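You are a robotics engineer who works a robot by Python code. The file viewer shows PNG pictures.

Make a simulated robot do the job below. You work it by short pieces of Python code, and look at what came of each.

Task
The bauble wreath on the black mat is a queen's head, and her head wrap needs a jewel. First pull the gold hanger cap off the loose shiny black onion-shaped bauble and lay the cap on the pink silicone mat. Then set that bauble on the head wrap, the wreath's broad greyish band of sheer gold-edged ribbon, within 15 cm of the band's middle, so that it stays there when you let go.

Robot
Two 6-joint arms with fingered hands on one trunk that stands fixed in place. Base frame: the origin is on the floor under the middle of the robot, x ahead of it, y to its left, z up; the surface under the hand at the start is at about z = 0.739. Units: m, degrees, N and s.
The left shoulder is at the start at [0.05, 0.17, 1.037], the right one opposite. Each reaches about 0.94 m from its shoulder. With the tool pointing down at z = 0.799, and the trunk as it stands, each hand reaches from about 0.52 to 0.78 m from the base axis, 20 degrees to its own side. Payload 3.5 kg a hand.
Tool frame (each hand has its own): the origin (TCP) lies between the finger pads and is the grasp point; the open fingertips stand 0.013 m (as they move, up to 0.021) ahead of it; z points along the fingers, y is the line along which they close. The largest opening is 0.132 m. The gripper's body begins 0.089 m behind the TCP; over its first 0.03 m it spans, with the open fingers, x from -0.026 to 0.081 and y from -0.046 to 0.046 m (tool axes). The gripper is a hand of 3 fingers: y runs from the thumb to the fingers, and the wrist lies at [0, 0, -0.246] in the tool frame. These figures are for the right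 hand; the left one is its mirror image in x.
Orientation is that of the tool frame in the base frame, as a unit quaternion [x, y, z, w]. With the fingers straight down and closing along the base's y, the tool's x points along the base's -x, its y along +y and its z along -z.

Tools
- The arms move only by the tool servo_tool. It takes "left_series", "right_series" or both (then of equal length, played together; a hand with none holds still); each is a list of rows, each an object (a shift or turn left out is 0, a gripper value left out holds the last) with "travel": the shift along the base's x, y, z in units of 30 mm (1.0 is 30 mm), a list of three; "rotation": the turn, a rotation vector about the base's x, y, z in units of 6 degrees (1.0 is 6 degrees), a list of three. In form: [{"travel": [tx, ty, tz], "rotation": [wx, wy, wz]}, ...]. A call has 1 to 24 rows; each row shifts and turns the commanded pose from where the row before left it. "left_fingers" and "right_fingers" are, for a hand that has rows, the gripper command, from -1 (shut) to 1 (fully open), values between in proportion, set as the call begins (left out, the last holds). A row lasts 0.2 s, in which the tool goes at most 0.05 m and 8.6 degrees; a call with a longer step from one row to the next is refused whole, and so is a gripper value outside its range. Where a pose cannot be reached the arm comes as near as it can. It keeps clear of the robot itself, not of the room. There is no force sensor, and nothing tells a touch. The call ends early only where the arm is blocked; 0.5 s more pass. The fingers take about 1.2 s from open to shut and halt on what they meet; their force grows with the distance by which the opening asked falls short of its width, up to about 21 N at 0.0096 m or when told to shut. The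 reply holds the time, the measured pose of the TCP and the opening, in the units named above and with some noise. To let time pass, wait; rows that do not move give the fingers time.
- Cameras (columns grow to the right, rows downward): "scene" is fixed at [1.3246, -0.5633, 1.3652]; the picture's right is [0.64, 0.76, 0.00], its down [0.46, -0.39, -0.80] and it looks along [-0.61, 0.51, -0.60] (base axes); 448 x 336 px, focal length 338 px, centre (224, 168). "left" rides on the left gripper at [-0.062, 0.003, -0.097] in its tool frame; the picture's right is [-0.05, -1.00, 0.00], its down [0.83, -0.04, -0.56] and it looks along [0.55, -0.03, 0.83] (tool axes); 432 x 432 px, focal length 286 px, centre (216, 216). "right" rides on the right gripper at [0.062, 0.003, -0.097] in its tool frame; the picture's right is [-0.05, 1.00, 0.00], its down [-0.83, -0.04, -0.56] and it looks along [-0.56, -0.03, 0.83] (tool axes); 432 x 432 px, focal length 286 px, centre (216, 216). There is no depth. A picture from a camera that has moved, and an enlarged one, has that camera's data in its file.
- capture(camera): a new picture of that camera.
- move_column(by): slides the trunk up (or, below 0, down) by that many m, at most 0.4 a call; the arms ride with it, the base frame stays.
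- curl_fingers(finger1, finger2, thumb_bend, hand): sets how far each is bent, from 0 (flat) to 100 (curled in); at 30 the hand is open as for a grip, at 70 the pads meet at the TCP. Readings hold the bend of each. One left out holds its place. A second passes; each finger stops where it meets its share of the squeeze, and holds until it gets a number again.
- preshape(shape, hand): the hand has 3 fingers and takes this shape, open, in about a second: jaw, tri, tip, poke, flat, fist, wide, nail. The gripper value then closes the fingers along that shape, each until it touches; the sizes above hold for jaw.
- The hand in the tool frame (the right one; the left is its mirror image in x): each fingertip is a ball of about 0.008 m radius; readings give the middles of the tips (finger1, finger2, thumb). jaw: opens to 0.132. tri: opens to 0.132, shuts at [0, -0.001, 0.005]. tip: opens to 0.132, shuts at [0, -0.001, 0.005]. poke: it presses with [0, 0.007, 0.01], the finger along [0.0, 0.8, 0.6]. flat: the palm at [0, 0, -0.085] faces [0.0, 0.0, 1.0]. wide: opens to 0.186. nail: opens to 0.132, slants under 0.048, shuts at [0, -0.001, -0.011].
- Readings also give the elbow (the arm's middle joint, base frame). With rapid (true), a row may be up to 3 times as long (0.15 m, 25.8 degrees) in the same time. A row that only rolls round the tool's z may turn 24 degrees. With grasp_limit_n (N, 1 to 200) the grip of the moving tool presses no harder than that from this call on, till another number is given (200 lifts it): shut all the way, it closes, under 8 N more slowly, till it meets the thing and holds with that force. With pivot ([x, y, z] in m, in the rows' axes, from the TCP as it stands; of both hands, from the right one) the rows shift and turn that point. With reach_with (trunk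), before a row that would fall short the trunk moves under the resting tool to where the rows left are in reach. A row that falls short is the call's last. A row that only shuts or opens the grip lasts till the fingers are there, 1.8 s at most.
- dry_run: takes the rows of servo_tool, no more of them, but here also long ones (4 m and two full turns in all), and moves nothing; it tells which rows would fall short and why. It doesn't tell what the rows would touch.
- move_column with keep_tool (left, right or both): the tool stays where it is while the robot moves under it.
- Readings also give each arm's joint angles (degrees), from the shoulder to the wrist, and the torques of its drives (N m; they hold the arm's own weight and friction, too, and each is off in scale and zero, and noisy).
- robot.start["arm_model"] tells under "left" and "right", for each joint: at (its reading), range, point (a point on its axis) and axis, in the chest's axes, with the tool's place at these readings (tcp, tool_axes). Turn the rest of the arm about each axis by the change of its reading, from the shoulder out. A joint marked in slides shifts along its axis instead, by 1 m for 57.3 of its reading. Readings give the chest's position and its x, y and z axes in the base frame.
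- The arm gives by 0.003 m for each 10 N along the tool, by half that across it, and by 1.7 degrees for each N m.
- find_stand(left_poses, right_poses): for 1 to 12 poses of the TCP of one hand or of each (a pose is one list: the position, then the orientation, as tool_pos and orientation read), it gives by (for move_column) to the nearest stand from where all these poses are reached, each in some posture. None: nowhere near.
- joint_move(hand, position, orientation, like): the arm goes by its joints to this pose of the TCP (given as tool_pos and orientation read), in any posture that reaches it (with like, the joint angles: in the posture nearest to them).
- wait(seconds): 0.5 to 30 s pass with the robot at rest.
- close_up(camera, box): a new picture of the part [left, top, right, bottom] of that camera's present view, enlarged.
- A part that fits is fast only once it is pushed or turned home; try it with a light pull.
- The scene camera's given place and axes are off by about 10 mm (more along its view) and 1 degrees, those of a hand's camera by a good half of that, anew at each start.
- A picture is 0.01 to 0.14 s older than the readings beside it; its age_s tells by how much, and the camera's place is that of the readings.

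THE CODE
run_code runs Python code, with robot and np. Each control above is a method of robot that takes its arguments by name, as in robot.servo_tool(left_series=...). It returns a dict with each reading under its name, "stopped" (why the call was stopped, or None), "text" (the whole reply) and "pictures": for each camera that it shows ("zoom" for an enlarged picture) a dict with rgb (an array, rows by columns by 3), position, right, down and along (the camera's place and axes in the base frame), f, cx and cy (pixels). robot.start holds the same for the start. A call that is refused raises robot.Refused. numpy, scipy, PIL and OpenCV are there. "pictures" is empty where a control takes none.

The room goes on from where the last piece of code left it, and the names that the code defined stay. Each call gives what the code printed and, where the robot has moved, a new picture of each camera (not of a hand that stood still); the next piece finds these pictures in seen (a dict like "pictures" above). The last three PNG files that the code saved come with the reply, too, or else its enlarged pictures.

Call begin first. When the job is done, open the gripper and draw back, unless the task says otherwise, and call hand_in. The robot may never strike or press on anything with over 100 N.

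Request:
begin()

```text
The code runs in /workdir/runs/start0.
time_s: 0.0
left_tool_pos: [0.5498, 0.3311, 1.0354]
left_orientation: [0.001, 1.0, 0.0, 0.001]
left_opening: 0.132
left_shape: jaw
left_bend: [30.0, 30.0, 30.0]
left_fingertips: [[-0.0118, 0.0742, 0.0053], [0.0121, 0.0737, 0.005], [0.0001, -0.0752, 0.0038]]
left_joint angles: [17.9, 115.1, 0.0, 9.1, -0.1, -115.1, 72.1]
left_joint torques: [0.43, 12.33, -0.07, 9.82, -0.03, -0.07, -0.18]
left_elbow: [0.4615, 0.3042, 1.242]
right_tool_pos: [0.599, -0.246, 1.009]
right_orientation: [0.0, 1.0, 0.0, 0.0]
right_opening: 0.132
right_shape: jaw
right_bend: [30.0, 30.0, 30.0]
right_fingertips: [[0.0126, 0.0742, 0.0043], [-0.0124, 0.074, 0.0062], [0.0003, -0.0752, 0.0039]]
right_joint angles: [7.9, 111.7, 0.0, 10.0, 0.0, -111.7, -97.9]
right_joint torques: [-0.83, 13.99, 0.56, 7.98, -0.2, -0.05, 0.07]
right_elbow: [0.5055, -0.2307, 1.2209]
trunk travel left (down, up): [-0.522, 0.188]
chest position: [0.0016, -0.0002, 1.0369]
chest axes: [[1.0, 0.0, -0.001], [0.0, 1.0, -0.0001], [0.001, 0.0001, 1.0]]
at 0 s; pictures: scene, right, left
```

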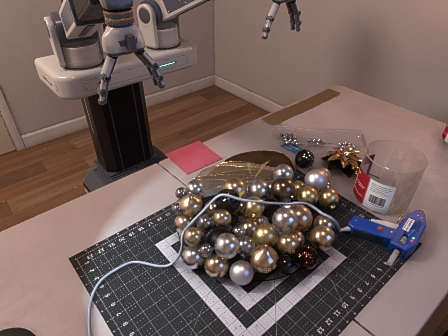

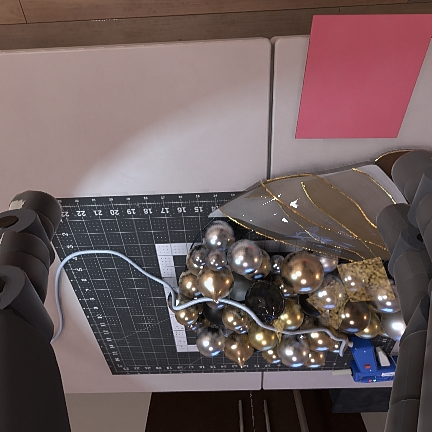

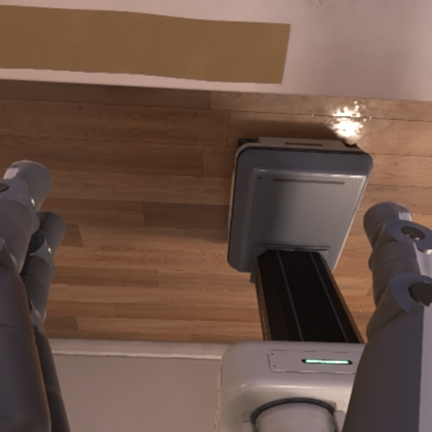

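```python
import json
print(robot.start.keys())
print(json.dumps(robot.start['arm_model'],default=lambda x: x.tolist()))
for k,p in robot.start['pictures'].items():
    print(k,{a:(b if a!='rgb' else b.shape) for a,b in p.items()})
from PIL import Image
def save(p,name,s=1):
    im=Image.fromarray(np.asarray(p['rgb']).astype(np.uint8))
    if s!=1: im=im.resize((int(im.width*s),int(im.height*s)),Image.LANCZOS)
    im.save(name)
r=robot.close_up(camera='scene',box=[150,110,374,278])
print(r['text'])
save(r['pictures']['zoom'],'a.png',2)
r=robot.close_up(camera='scene',box=[270,130,345,186])
save(r['pictures']['zoom'],'b.png',2)
print({a:(b if a!='rgb' else b.shape) for a,b in r['pictures']['zoom'].items()})
```

```text
dict_keys(['stopped', 'text', 'time_s', 'left_tool_pos', 'left_orientation', 'left_opening', 'left_shape', 'left_bend', 'left_fingertips', 'left_joint angles', 'left_joint torques', 'left_elbow', 'right_tool_pos', 'right_orientation', 'right_opening', 'right_shape', 'right_bend', 'right_fingertips', 'right_joint angles', 'right_joint torques', 'right_elbow', 'trunk travel left (down, up)', 'chest position', 'chest axes', 'pictures', 'arm_model'])
{"left": {"at": [17.85, 115.14, 0.0, 9.08, -0.05, -115.08, 72.07], "range": [[-107.0, 107.0], [38.0, 138.0], [0.0, 0.0], [0.0, 16.0], [-164.0, 164.0], [-115.0, 115.0], [-172.0, 172.0]], "point": [[0.0491, 0.1699, -0.1292], [0.049, 0.1699, 0.0008], [0.3074, 0.2531, 0.1285], [0.4612, 0.3027, 0.2045], [0.4612, 0.3027, 0.2045], [0.5473, 0.3304, 0.2471], [0.5474, 0.3305, 0.1821]], "axis": [[-0.001, -0.0001, 1.0], [0.3066, -0.9518, 0.0002], [0.0, 0.0, 0.0], [0.8613, 0.2775, 0.4256], [-0.8613, -0.2775, -0.4256], [0.307, -0.9517, -0.0006], [-0.0016, -0.0012, 1.0]], "slides": [false, false, false, true, false, false, false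], "tcp": [0.5477, 0.3307, 0.0007], "tool_axes": [[-1.0, 0.001, -0.0016], [0.001, 1.0, 0.0012], [0.0016, 0.0012, -1.0]]}, "right": {"at": [7.89, 111.7, 0.0, 10.01, 0.0, -111.7, -97.87], "range": [[-107.0, 107.0], [38.0, 138.0], [0.0, 0.0], [0.0, 16.0], [-164.0, 164.0], [-115.0, 115.0], [-172.0, 172.0]], "point": [[0.0491, -0.1701, -0.1292], [0.049, -0.1701, 0.0008], [0.325, -0.2084, 0.112], [0.5041, -0.2332, 0.1841], [0.5041, -0.2332, 0.1841], [0.5961, -0.246, 0.2212], [0.5962, -0.2459, 0.1562]], "axis": [[0.001, 0.0001, -1.0], [-0.1372, -0.9905, -0.0002], [0.0, 0.0, 0.0], [0.92, -0.1275, 0.3706], [0.92, -0.1275, 0.3706], [-0.1372, -0.9905, -0.0003], [0.001, 0.0002, -1.0]], "slides": [false, false, false, true, false, false, false], "tcp": [0.5963, -0.2459, -0.0251], "tool_axes": [[-1.0, 0.0003, -0.001], [0.0003, 1.0, 0.0002], [0.001, 0.0002, -1.0]]}}
scene {'position': array([ 1.3246, -0.5633,  1.3652]), 'right': array([0.6449, 0.7643, 0.    ]), 'down': array([ 0.4607, -0.3887, -0.7979]), 'along': array([-0.6098,  0.5146, -0.6028]), 'f': 337.9, 'cx': 224.0, 'cy': 168.0, 'age_s': 0.018, 'rgb': (336, 448, 3)}
right {'position': array([ 0.5367, -0.2436,  1.1073]), 'right': array([0.0523, 0.9986, 0.001 ]), 'down': array([ 0.8313, -0.044 ,  0.5541]), 'along': array([ 0.5533, -0.0281, -0.8325]), 'f': 285.7, 'cx': 216.0, 'cy': 216.0, 'age_s': 0.034, 'rgb': (432, 432, 3)}
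left {'position': array([0.6109, 0.3361, 1.1315]), 'right': array([ 5.240e-02, -9.986e-01, -7.000e-04]), 'down': array([-0.831 , -0.044 ,  0.5544]), 'along': array([-0.5537, -0.0285, -0.8323]), 'f': 285.7, 'cx': 216.0, 'cy': 216.0, 'age_s': 0.039, 'rgb': (432, 432, 3)}
2.00 times; it has an f, cx and cy of its own
{'position': array([ 1.3246, -0.5633,  1.3652]), 'right': array([0.6449, 0.7643, 0.    ]), 'down': array([ 0.4607, -0.3887, -0.7979]), 'along': array([-0.6098,  0.5146, -0.6028]), 'f': 2018.4, 'cx': -274.8, 'cy': 227.7, 'age_s': 0.018, 'rgb': (336, 448, 3)}
at 0 s; pictures: a.png, b.png
```

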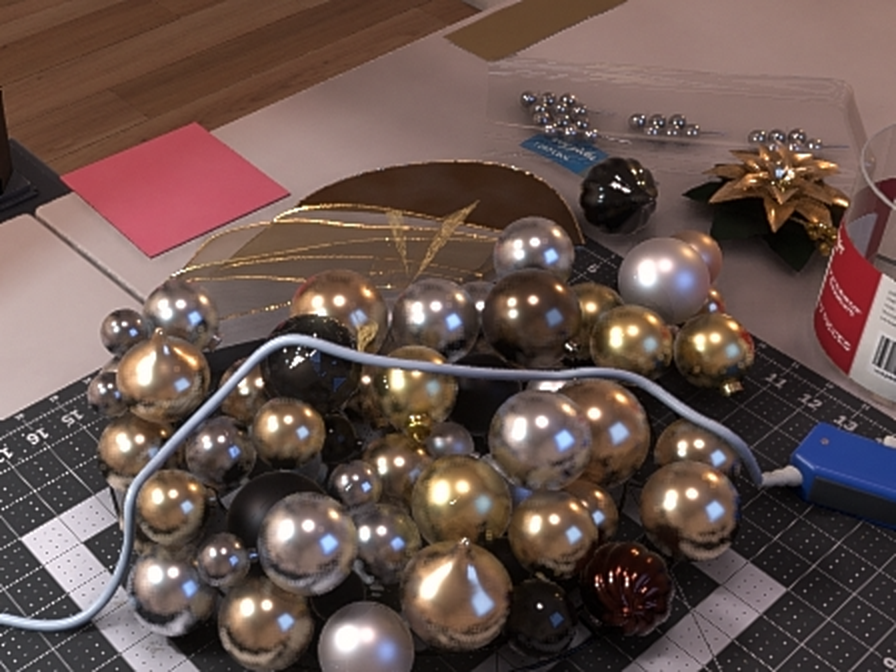

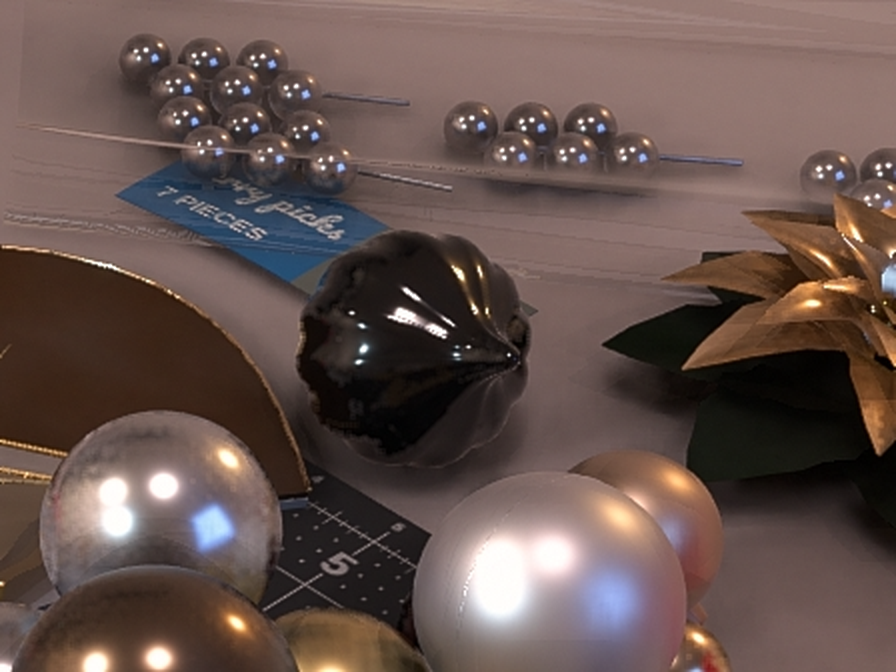

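```python
from scipy.spatial.transform import Rotation as R
import cv2, time
np.set_printoptions(precision=4,suppress=True)
def ray(p,u,v):
    d=np.array(p['right'])*(u-p['cx'])/p['f']+np.array(p['down'])*(v-p['cy'])/p['f']+np.array(p['along'])
    return np.array(p['position']),d/np.linalg.norm(d)
def onz(p,u,v,z):
    o,d=ray(p,u,v); return o+d*(z-o[2])/d[2]
def proj(p,X):
    d=np.array(X)-np.array(p['position']); z=d@np.array(p['along'])
    return np.array([p['cx']+p['f']*(d@np.array(p['right']))/z,p['cy']+p['f']*(d@np.array(p['down']))/z])
def tri(*obs):
    A=np.zeros((3,3));b=np.zeros(3);rs=[]
    for p,u,v in obs:
        o,d=ray(p,u,v);M=np.eye(3)-np.outer(d,d);A+=M;b+=M@o;rs.append((o,M))
    X=np.linalg.solve(A,b)
    return X,[float(np.linalg.norm(M@(X-o))) for o,M in rs]
S0=robot.start['pictures']
sc=S0['scene']
print('bauble',onz(sc,305,158.5,0.769))
for uv in [(165,154),(198.5,141),(222.5,158.5),(188,174)]: print('pink',onz(sc,*uv,0.74))
for uv in [(313,14),(296,138),(398,138)]: print('pink r',onz(S0['right'],*uv,0.74))
r=robot.close_up(camera='right',box=[190,120,410,340])
save(r['pictures']['zoom'],'a.png',2)
r=robot.close_up(camera='scene',box=[180,135,310,215])
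save(r['pictures']['zoom'],'b.png',2)
r=robot.close_up(camera='scene',box=[260,100,448,280])
save(r['pictures']['zoom'],'c.png',2)
```

```text
bauble [0.8437 0.1648 0.769 ]
pink [ 0.5109 -0.1274  0.74  ]
pink [0.5182 0.0027 0.74  ]
pink [ 0.6507 -0.0008  0.74  ]
pink [ 0.6453 -0.1313  0.74  ]
pink r [ 0.5317 -0.141   0.74  ]
pink r [ 0.664  -0.1452  0.74  ]
pink r [ 0.6711 -0.0119  0.74  ]
at 0 s; pictures: a.png, b.png, c.png
```

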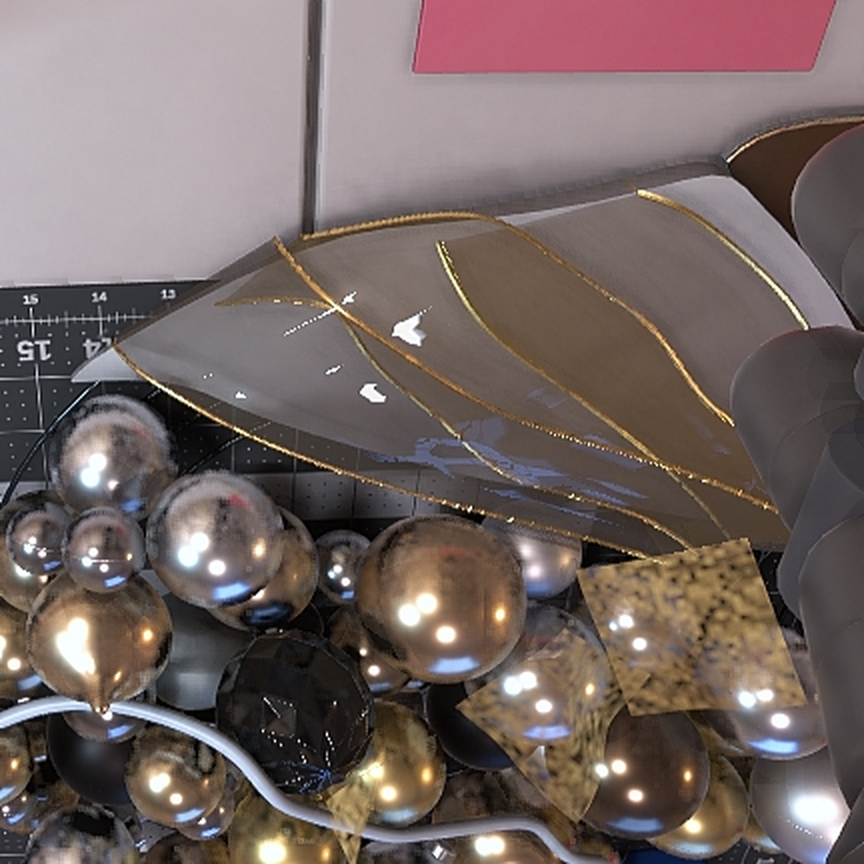

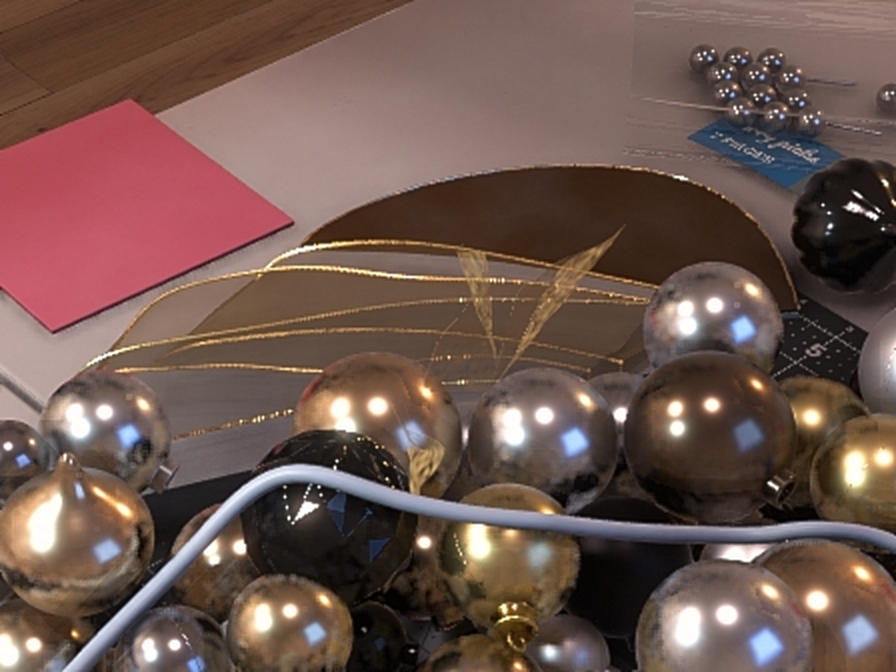

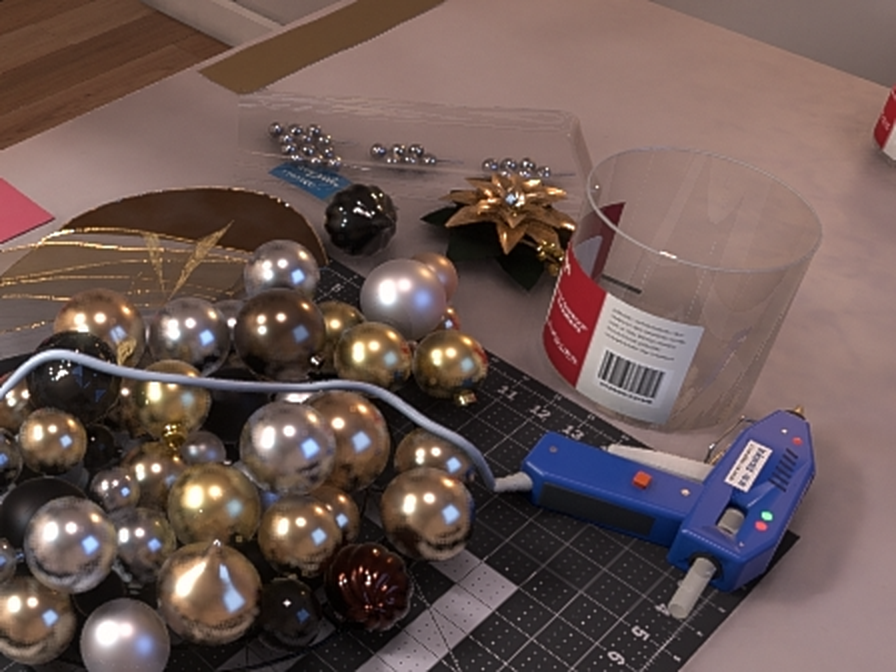

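```python
ST=dict(robot.start)
def upd(r):
    for k,v in r.items():
        if k not in('pictures','text'): ST[k]=v
    if r.get('stopped'): print('STOPPED',r['stopped'])
    return r
def pose(h): return np.array(ST[h+'_tool_pos']),R.from_quat(ST[h+'_orientation'])
def frame(z,y):
    z=np.array(z,float);z/=np.linalg.norm(z);y=np.array(y,float);y-=z*(y@z);y/=np.linalg.norm(y)
    return R.from_matrix(np.c_[np.cross(y,z),y,z])
def mkrows(p0,r0,p1,r1,step=0.03,ang=6,n=None):
    dp=np.array(p1)-p0; rv=np.degrees((r1*r0.inv()).as_rotvec())
    if n is None: n=max(1,int(np.ceil(max(np.linalg.norm(dp)/step,np.linalg.norm(rv)/ang))))
    return [{'travel':list(map(float,dp/n/0.03)),'rotation':list(map(float,rv/n/6))} for i in range(n)]
def show(h):
    p,r=pose(h);M=r.as_matrix()
    print(h,'pos',p,'z',M[:,2],'y',M[:,1],'open',ST[h+'_opening'],'joints',ST[h+'_joint angles'],'chest z',ST['chest position'][2])
def go(h,p=None,r=None,step=0.03,ang=6,f=None,quiet=False,**kw):
    p0,r0=pose(h)
    p=p0 if p is None else np.array(p,float); r=r0 if r is None else r
    rows=mkrows(p0,r0,p,r,step,ang)
    res=None
    while rows:
        a={h+'_series':rows[:24]}; rows=rows[24:]
        if f is not None: a[h+'_fingers']=f
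        res=upd(robot.servo_tool(**a,**kw))
        if res['stopped']: print(res['text']); break
    if not quiet:
        show(h); p1,r1=pose(h); print('  err',p1-p,np.degrees((r1*r.inv()).magnitude()))
    return res
def dry(h,p,r):
    p0,r0=pose(h)
    res=robot.dry_run(**{h+'_series':mkrows(p0,r0,p,r,n=8)}); print(res['text'])
def cap(c):
    return robot.capture(camera=c)['pictures'][c]
def zoom(c,box):
    return robot.close_up(camera=c,box=[float(b) for b in box])['pictures']['zoom']
def tilt(a,yaw=0,roll=0):
    # tool pointing down, tipped forward by a deg, heading yaw; roll 0: tool y along +base y
    return R.from_euler('z',yaw,degrees=True)*R.from_euler('y',-a,degrees=True)*R.from_quat([0,1,0,0])*R.from_euler('z',roll,degrees=True)
print(tilt(35).as_matrix())
dry('left',[0.78,0.19,0.98],tilt(40))
```

```text
[[-0.8192  0.      0.5736]
 [ 0.      1.      0.    ]
 [-0.5736  0.     -0.8192]]
every row is in reach
left fingertips at the last pose, as now bent (base frame): [[0.791, 0.264, 0.986], [0.773, 0.264, 0.97], [0.782, 0.115, 0.978]]
at 0 s; pictures: scene
```

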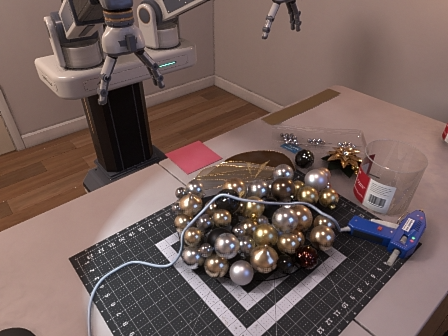

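```python
go('left',[0.80,0.18,0.95],tilt(40))
L1=cap('left'); save(L1,'a.png',2)
```

```text
left pos [0.798  0.1796 0.951 ] z [ 0.6412  0.     -0.7674] y [0. 1. 0.] open 0.132 joints [1.0, 100.0, 0.0, 10.2, 0.6, -60.1, 89.0] chest z 1.0369
  err [-0.002  -0.0004  0.001 ] 0.12190416638096246
at 3 s; pictures: scene, left, a.png
```

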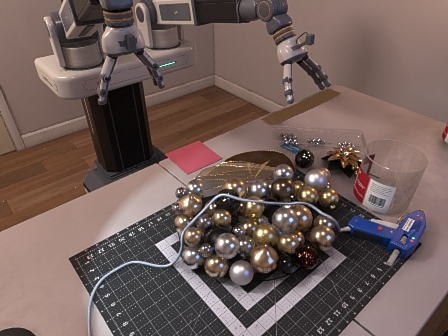

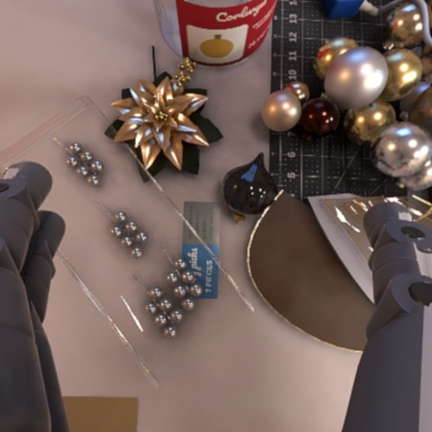

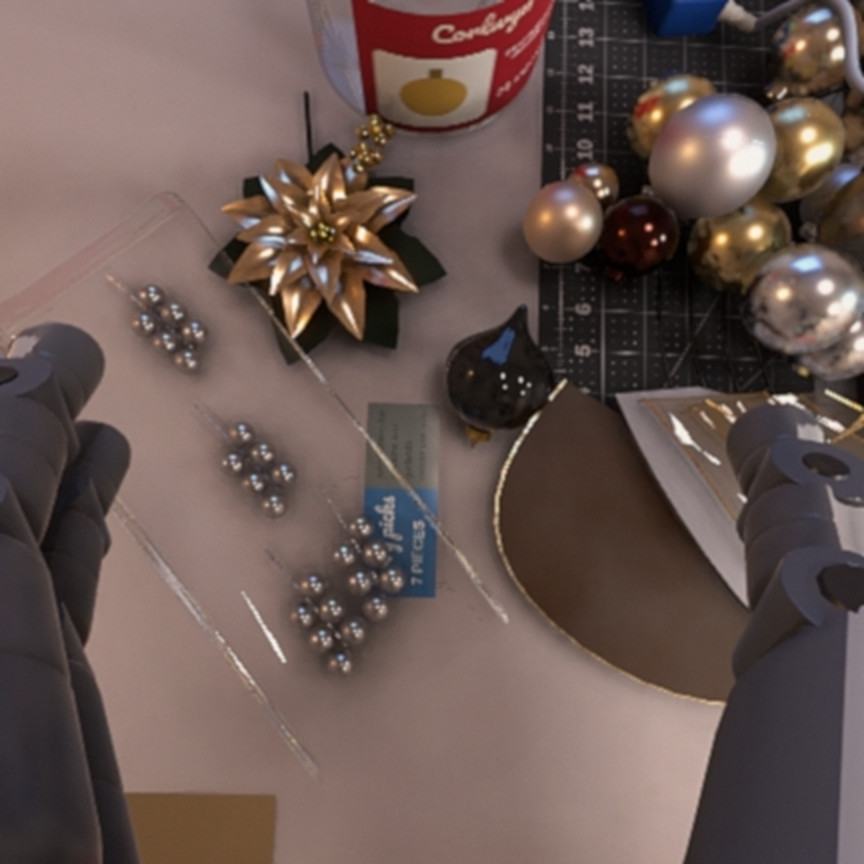

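```python
Z1=zoom('left',[210,145,290,225]); save(Z1,'a.png',2)
go('left',[0.80,0.165,0.88],tilt(60))
L2=cap('left'); 
c=proj(L2,[0.835,0.16,0.768]); print(c)
Z2=zoom('left',[c[0]-50,c[1]-50,c[0]+50,c[1]+50]); save(Z2,'b.png',2)
```

```text
left pos [0.8005 0.165  0.88  ] z [ 0.8683  0.0027 -0.4961] y [-0.0027  1.      0.0007] open 0.132 joints [-0.5, 86.4, 0.0, 6.7, -1.2, -26.2, 91.3] chest z 1.0369
  err [0.0005 0.     0.    ] 0.30398757498393897
[220.1014 234.5473]
at 5 s; pictures: scene, left, a.png, b.png
```

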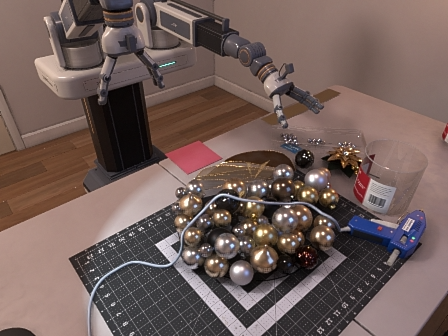

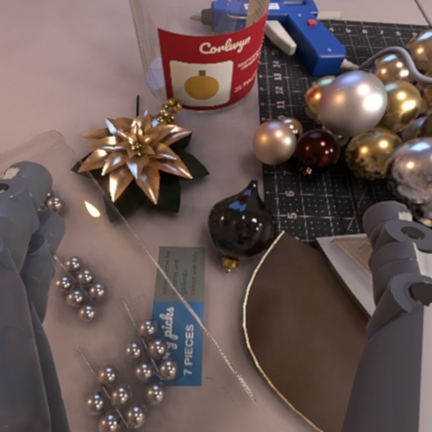

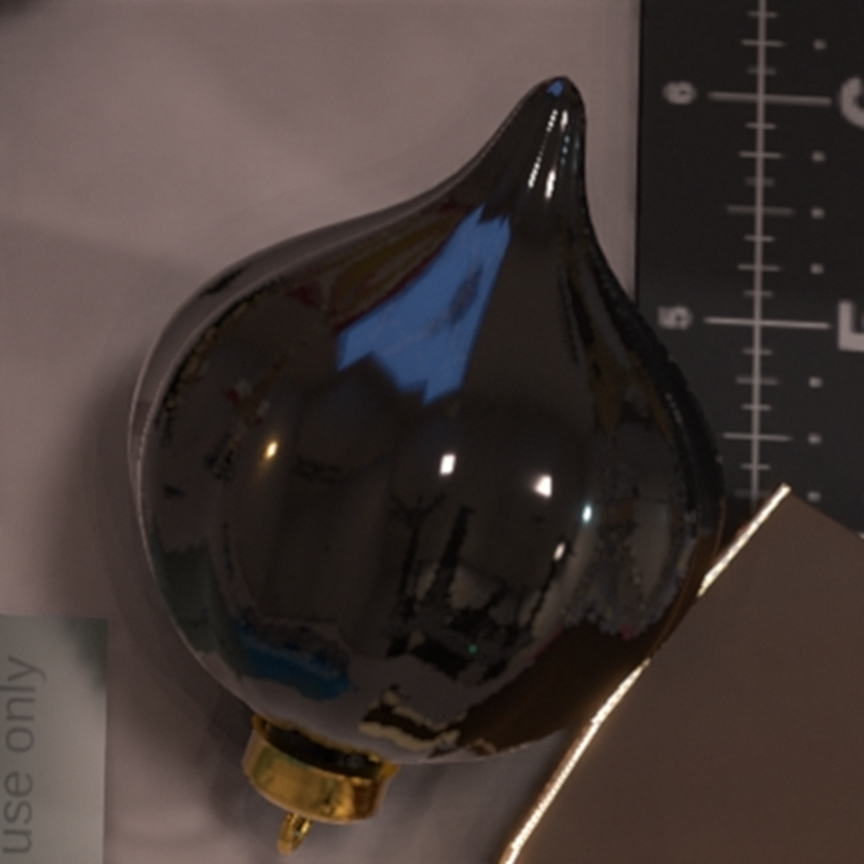

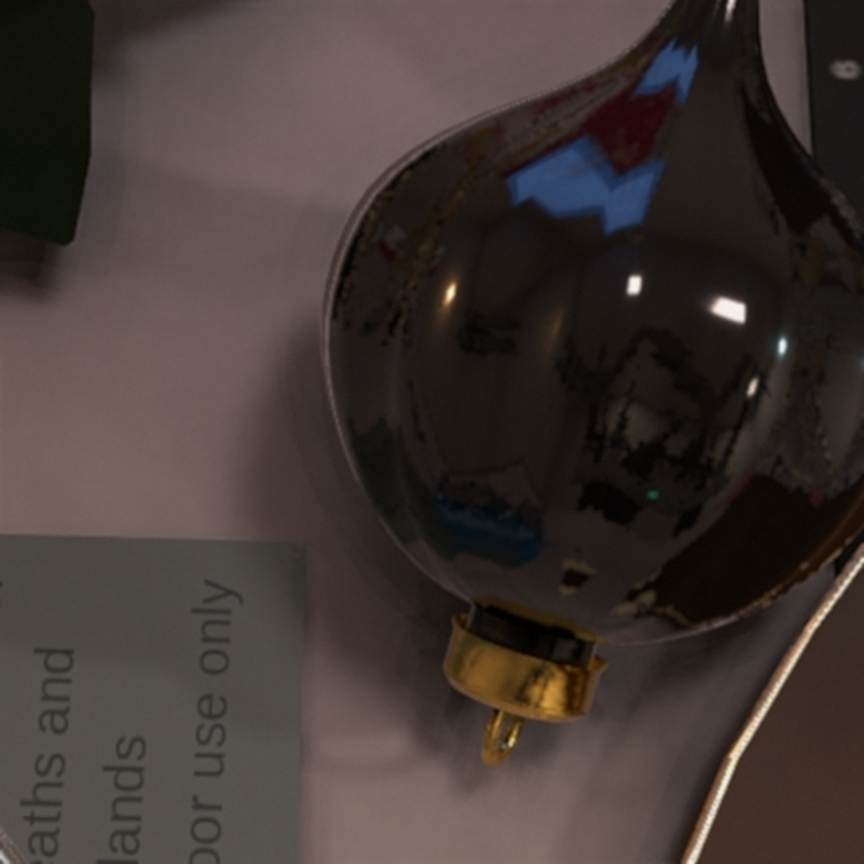

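```python
def zat(c,X,half=50,base=None):
    b=cap(c) if base is None else base
    uv=proj(b,X); H,W=b['rgb'].shape[:2]
    hx=half; hy=half*H/W
    u=np.clip(uv[0],hx,W-hx); v=np.clip(uv[1],hy,H-hy)
    return zoom(c,[u-hx,v-hy,u+hx,v+hy])
B=np.array([0.842,0.148,0.768])
Z2=zat('left',B,55); save(Z2,'a.png',2)
go('left',[0.79,0.22,0.88],tilt(65,-40))
L3=cap('left'); Z3=zat('left',B,55); save(Z3,'b.png',2)
ZS=zoom('scene',[270,130,345,186])
```

```text
left pos [0.7892 0.2209 0.8805] z [ 0.6896 -0.5857 -0.426 ] y [ 0.6471  0.7624 -0.0007] open 0.132 joints [18.8, 85.1, 0.0, 10.5, 63.6, -59.9, 9.4] chest z 1.0369
  err [-0.0008  0.0009  0.0005] 0.39121807905496475
at 7 s; pictures: scene, left, a.png, b.png
```

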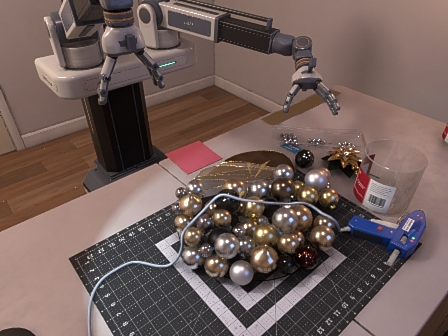

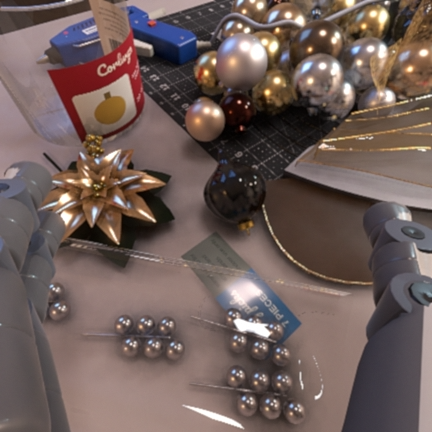

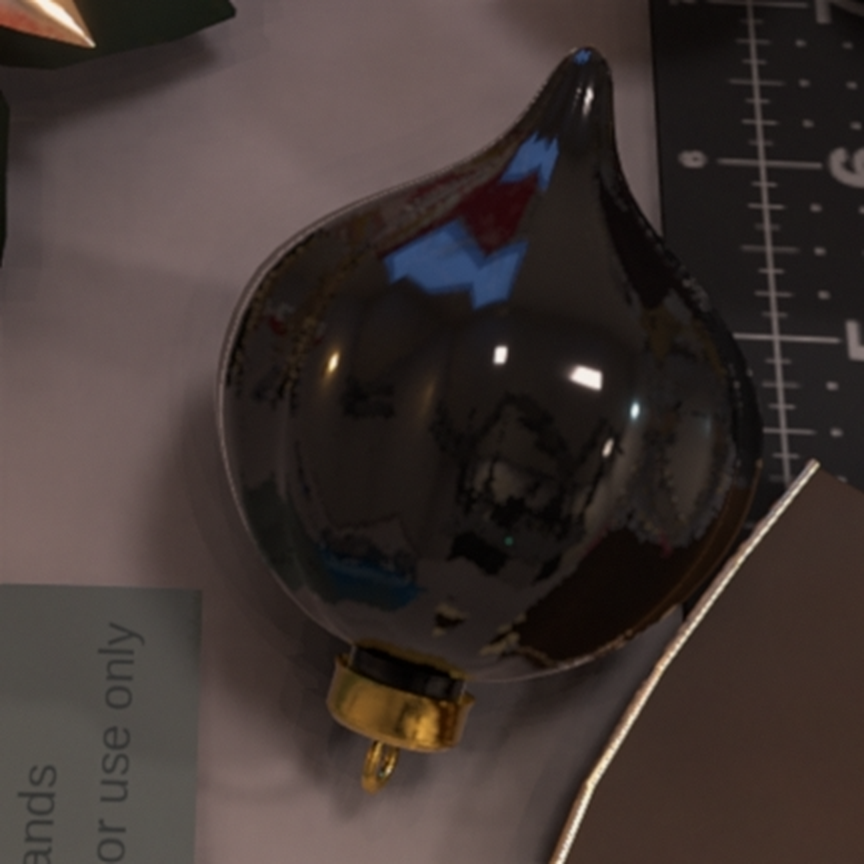

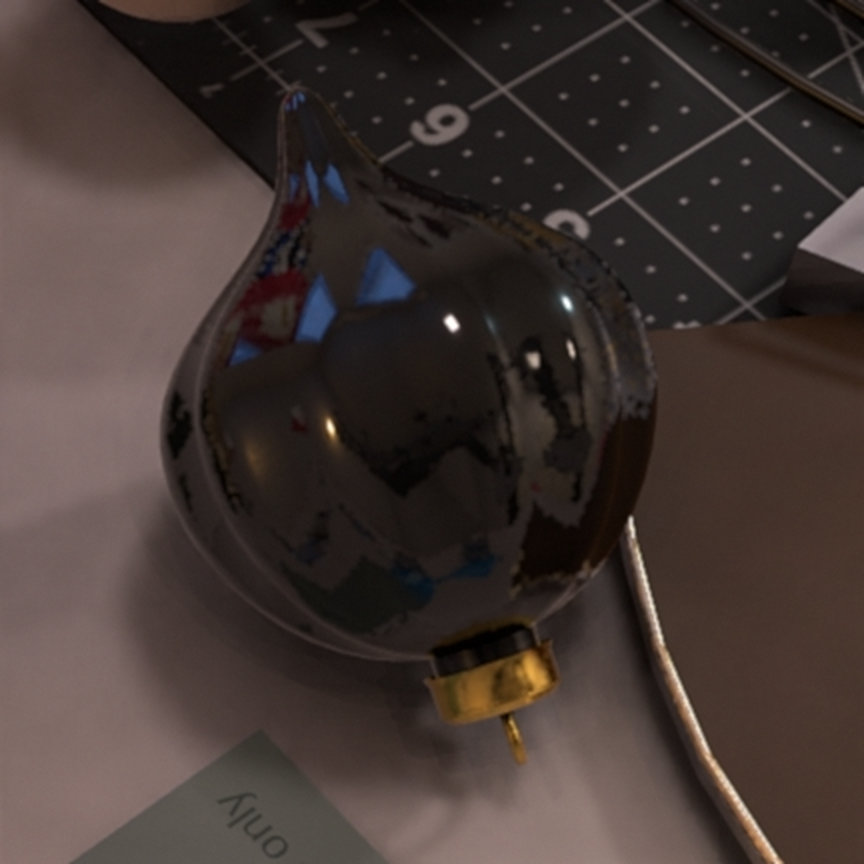

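```python
def T2(*obs): return tri(*[(p,u/2,v/2) for p,u,v in obs])
tip,e=T2((Z1,562,77),(Z2,586,47),(Z3,297,87)); print('tip',tip,e)
print('tip+scene',T2((Z1,562,77),(Z2,586,47),(Z3,297,87),(ZS,518,358)))
ring,e=T2((Z1,287,850),(Z2,372,788),(Z3,521,761)); print('ring',ring,e)
cen,e=T2((Z1,426,485),(Z2,490,420),(Z3,410,425)); print('cen',cen,e)
capc,e=T2((Z1,318,778),(Z2,400,705),(Z3,493,680)); print('cap',capc,e)
print('card corner',T2((Z1,106,620),(Z2,202,591),(Z3,262,731)))
print('6',T2((Z1,680,93),(Z2,693,158)))
ax=(ring-tip);print(np.linalg.norm(ax),ax/np.linalg.norm(ax))
for Z,w,cw in((Z1,597,150),(Z2,545,135),(Z3,497,125)):
    d=np.linalg.norm(cen-Z['position']);d2=np.linalg.norm(capc-Z['position']); print(w/2/Z['f']*d,cw/2/Z['f']*d2)
print(np.linalg.norm(ring-cen),np.linalg.norm(capc-cen),np.linalg.norm(tip-cen))
```

```text
tip [0.8838 0.1325 0.7785] [0.0017141756370747804, 0.0005398048736858534, 0.0016225798021964187]
tip+scene (array([0.8789, 0.1388, 0.7921]), [0.0046562658944774215, 0.005433365532487495, 0.0037273827540736148, 0.009723011849533511])
ring [0.8124 0.1519 0.7351] [0.0021773480073828235, 0.0005987715984368247, 0.002045978020310918]
cen [0.8488 0.141  0.7554] [0.002262685635653096, 0.0009979968349220758, 0.0020898714132195953]
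cap [0.8202 0.1496 0.7411] [0.002775803467293115, 0.0008447564550335906, 0.002757795551672293]
card corner (array([0.8371, 0.172 , 0.729 ]), [0.001997407013238926, 0.0006518416722090355, 0.0019097487709377682])
6 (array([0.8945, 0.1117, 0.7401]), [1.4413293574969316e-05, 1.4413293574991334e-05])
0.08579595676189758 [-0.8329  0.2257 -0.5054]
0.06168145497763468 0.015900488288153932
0.06108814245056214 0.015262703455918356
0.06063361102925759 0.015173505787075901
0.043089260414784704 0.033060783059491124 0.04279969691687754
at 7 s; pictures: none, as the robot has not moved
```

```python
VIEWS=[]
def snap(h,name=None,box=None):
    r=robot.capture(camera=h); p=r['pictures'][h]
    p=dict(p); p['cam']=h; VIEWS.append(p)
    if name: save(p,name,2)
    return p
for p in (L1,L2,L3):
    p=dict(p);p['cam']='left';VIEWS.append(p)
go('left',[0.80,0.15,0.94],tilt(55,-50)); snap('left','a.png')
go('left',[0.80,0.02,0.95],tilt(45,-35)); snap('left','b.png')
go('left',[0.74,-0.02,0.92],tilt(60,-20)); snap('left','c.png')
```

```text
left pos [0.7997 0.1491 0.9399] z [ 0.5308 -0.6229 -0.5746] y [0.7633 0.6461 0.0047] open 0.132 joints [12.2, 94.1, 0.0, 12.3, 50.3, -69.8, 20.2] chest z 1.0369
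  err [-0.0003 -0.0009 -0.0001] 0.3713266872408163
left pos [0.7999 0.0207 0.9496] z [ 0.5784 -0.4084 -0.7061] y [ 0.5736  0.8191 -0.0039] open 0.132 joints [-4.5, 98.2, 0.0, 11.2, 24.8, -59.9, 54.4] chest z 1.0369
  err [-0.0001  0.0007 -0.0004] 0.23973492415522607
left pos [ 0.7416 -0.0205  0.9207] z [ 0.8161 -0.2902 -0.4997] y [0.337  0.9415 0.0036] open 0.132 joints [-13.4, 90.8, 0.0, 4.8, 10.6, -31.4, 77.5] chest z 1.0369
  err [ 0.0016 -0.0005  0.0007] 0.36707740126900784
at 12 s; pictures: scene, left, a.png, b.png, c.png
```

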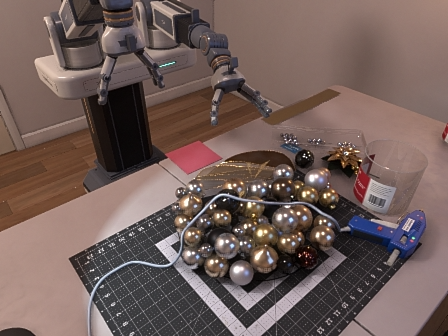

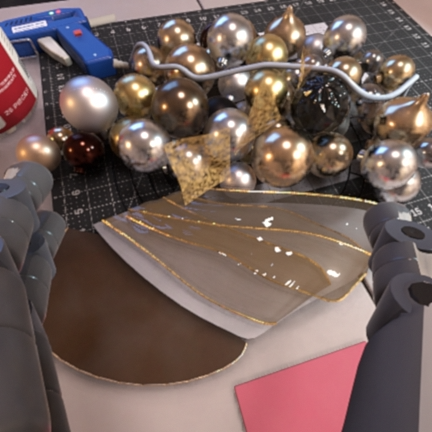

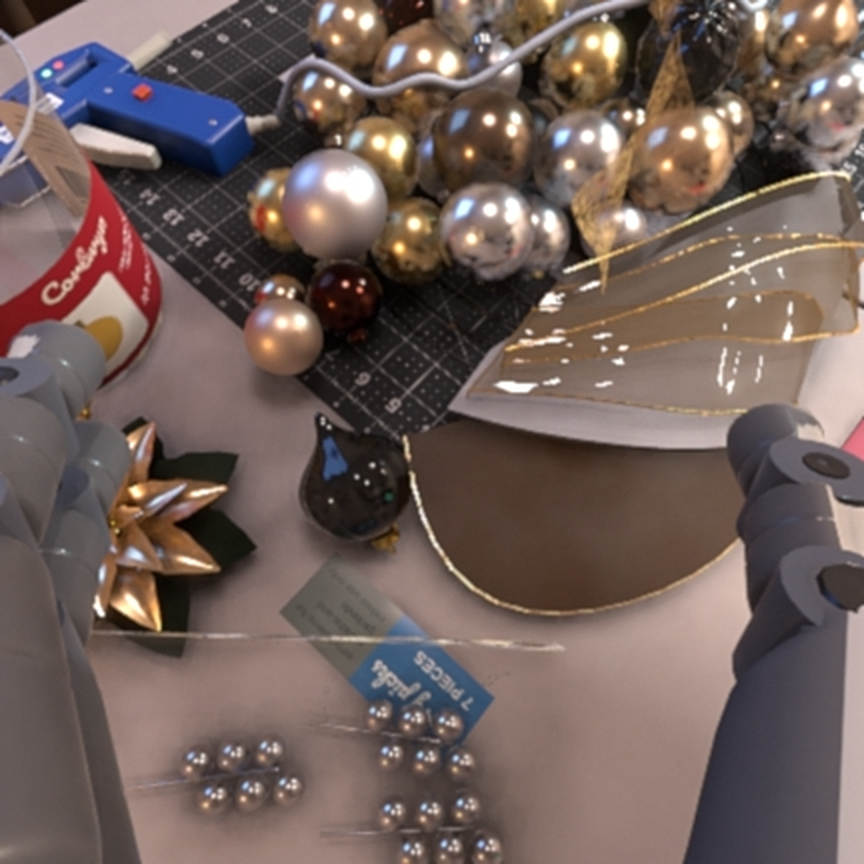

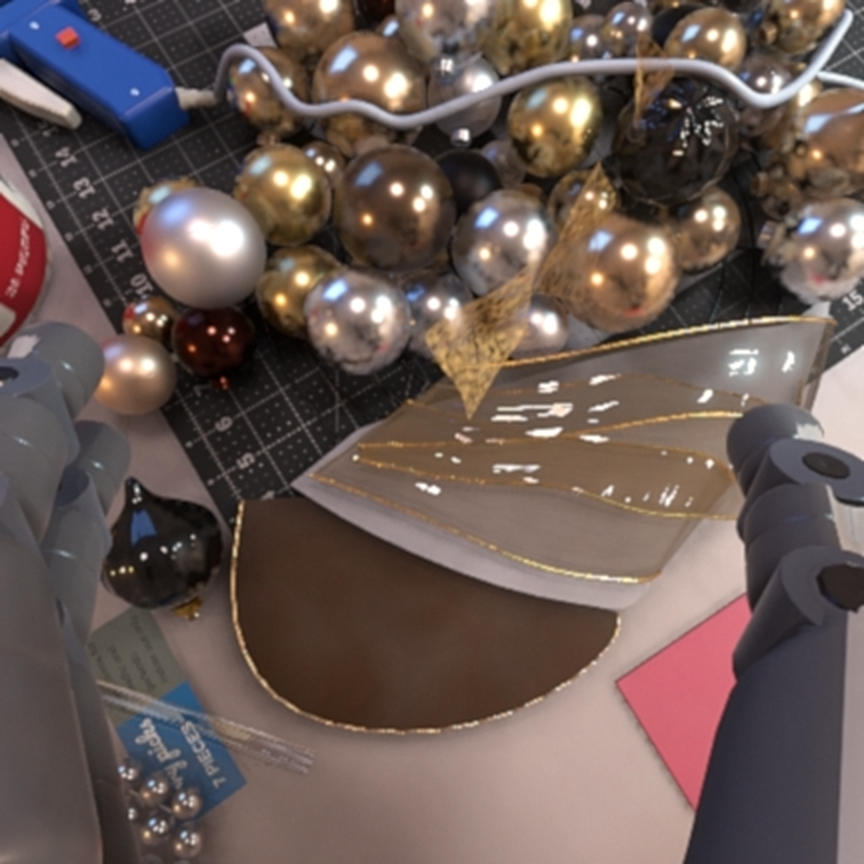

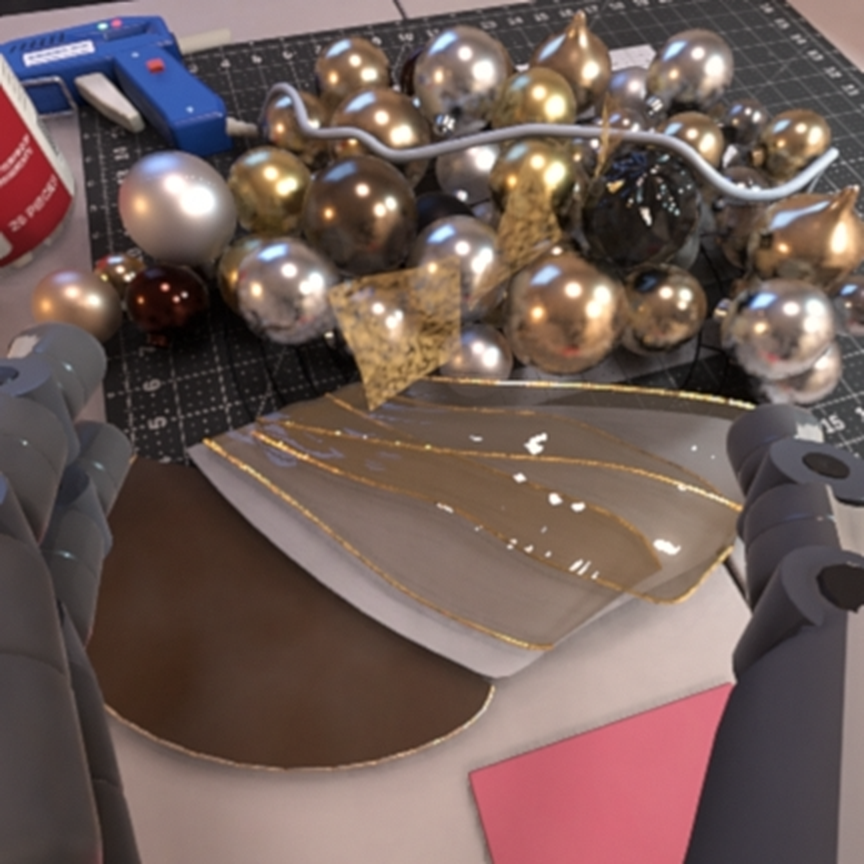

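```python
go('left',[0.78,0.10,0.93],tilt(35,0,0)); snap('left')
go('left',[0.77,0.12,0.92],tilt(30,0,-60)); snap('left','a.png')
go('left',[0.75,0.14,0.92],tilt(20,0,60),ang=8); snap('left','b.png')
go('left',[0.72,0.14,0.92],tilt(5,0,150),ang=8); snap('left','c.png')
```

```text
left pos [0.7787 0.101  0.9299] z [ 0.5739 -0.0045 -0.8189] y [-0.002   1.     -0.0069] open 0.132 joints [-6.6, 99.1, 0.0, 10.2, -3.8, -64.2, 97.4] chest z 1.0369
  err [-0.0013  0.001  -0.0001] 0.4136224179757433
left pos [0.7711 0.1195 0.9195] z [ 0.4984  0.0021 -0.8669] y [-0.7509  0.5009 -0.4305] open 0.132 joints [-4.9, 99.2, 0.0, 10.7, -2.7, -69.3, 155.2] chest z 1.0369
  err [ 0.0011 -0.0005 -0.0005] 0.16991491715029916
left pos [0.7505 0.1394 0.9185] z [ 0.3364 -0.0009 -0.9417] y [0.8161 0.4993 0.291 ] open 0.132 joints [-2.7, 100.6, 0.0, 11.8, -0.8, -80.6, 32.6] chest z 1.0369
  err [ 0.0005 -0.0006 -0.0015] 0.35080354418304777
left pos [0.7192 0.1418 0.9216] z [ 0.0862  0.0023 -0.9963] y [ 0.4952 -0.8678  0.0409] open 0.132 joints [-2.5, 101.4, 0.0, 13.8, -0.3, -96.4, -57.8] chest z 1.0369
  err [-0.0008  0.0018  0.0016] 0.2524386834497688
at 23 s; pictures: scene, left, a.png, b.png, c.png
```

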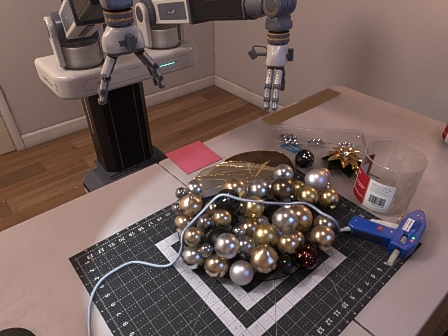

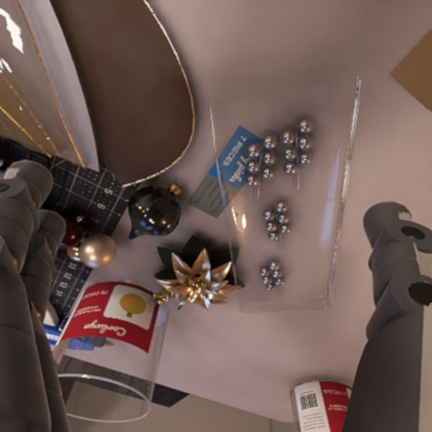

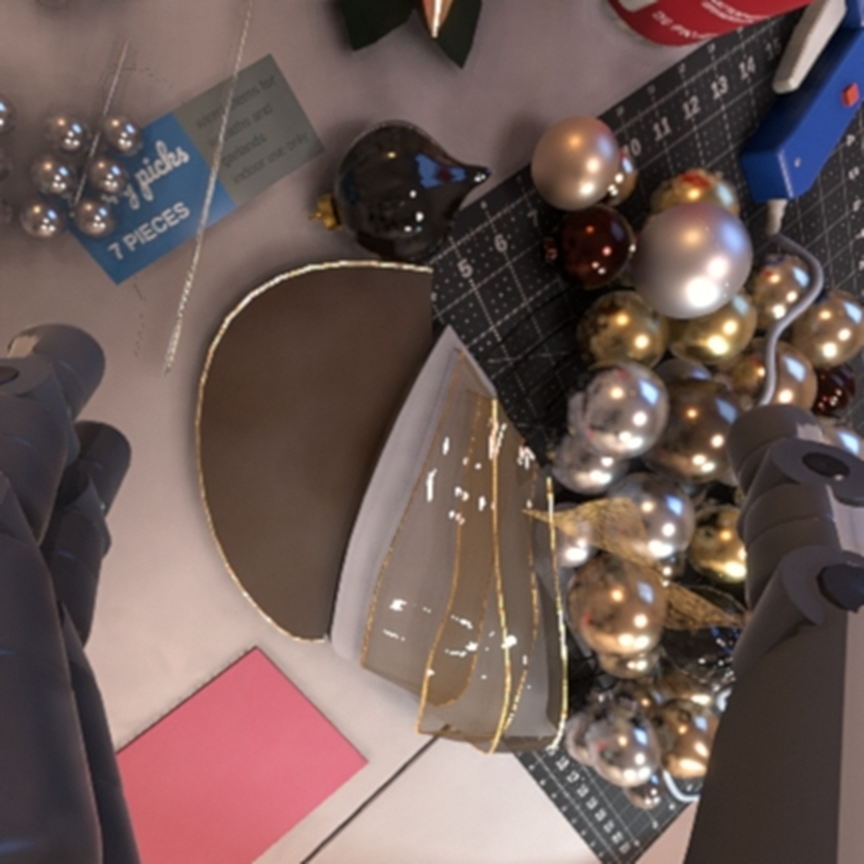

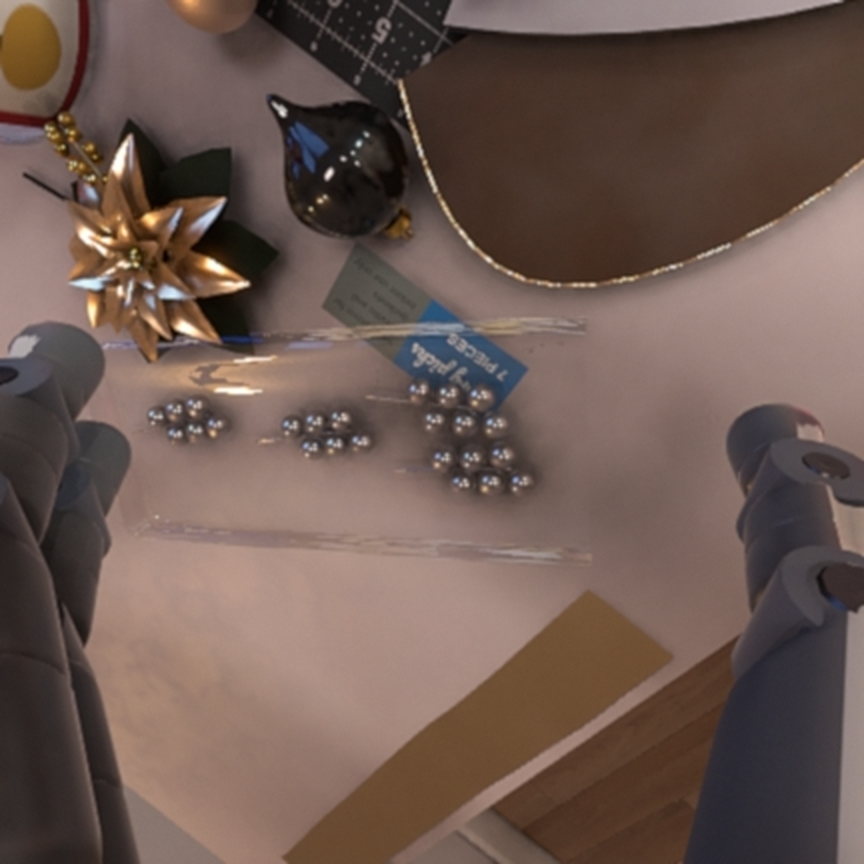

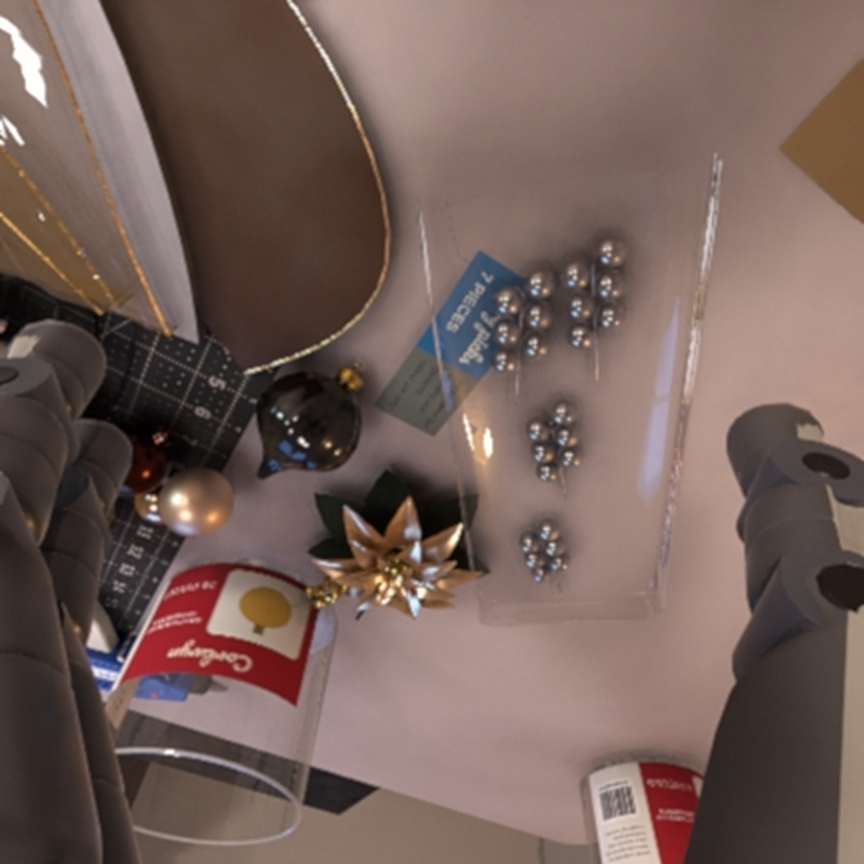

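```python
go('left',[0.66,0.36,0.98],tilt(20,15,0),ang=8)
go('right',[0.70,-0.05,0.95],tilt(5,0,0)); snap('right','a.png')
go('right',[0.72,0.02,0.95],tilt(30,15,90),ang=8); snap('right','b.png')
go('right',[0.76,0.08,0.92],tilt(50,20,180),ang=8); snap('right','c.png')
print(len(VIEWS))
```

```text
left pos [0.6616 0.361  0.9808] z [ 0.3315  0.0918 -0.939 ] y [-0.2621  0.965   0.0019] open 0.132 joints [17.6, 107.6, 0.0, 9.2, 0.7, -87.5, 87.7] chest z 1.0369
  err [0.0016 0.001  0.0008] 0.24975587374941552
right pos [ 0.6972 -0.0513  0.9527] z [ 0.0879 -0.0041 -0.9961] y [ 0.0022  1.     -0.0039] open 0.132 joints [-10.9, 104.3, 0.0, 13.5, -1.1, -99.3, -79.3] chest z 1.0369
  err [-0.0028 -0.0013  0.0027] 0.2599612937839013
right pos [0.7218 0.0209 0.9494] z [ 0.4851  0.132  -0.8645] y [0.8345 0.2257 0.5027] open 0.132 joints [-16.0, 102.4, 0.0, 9.6, -0.4, -72.2, 1.0] chest z 1.0369
  err [ 0.0018  0.0009 -0.0006] 0.23904607008209822
right pos [0.7599 0.08   0.9202] z [ 0.7233  0.2599 -0.6398] y [ 0.3376 -0.9413 -0.0007] open 0.132 joints [-19.3, 94.3, 0.0, 8.2, 0.6, -44.1, 89.3] chest z 1.0369
  err [-0.0001  0.      0.0002] 0.3500398915220805
13
at 36 s; pictures: scene, right, left, a.png, b.png, c.png
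```

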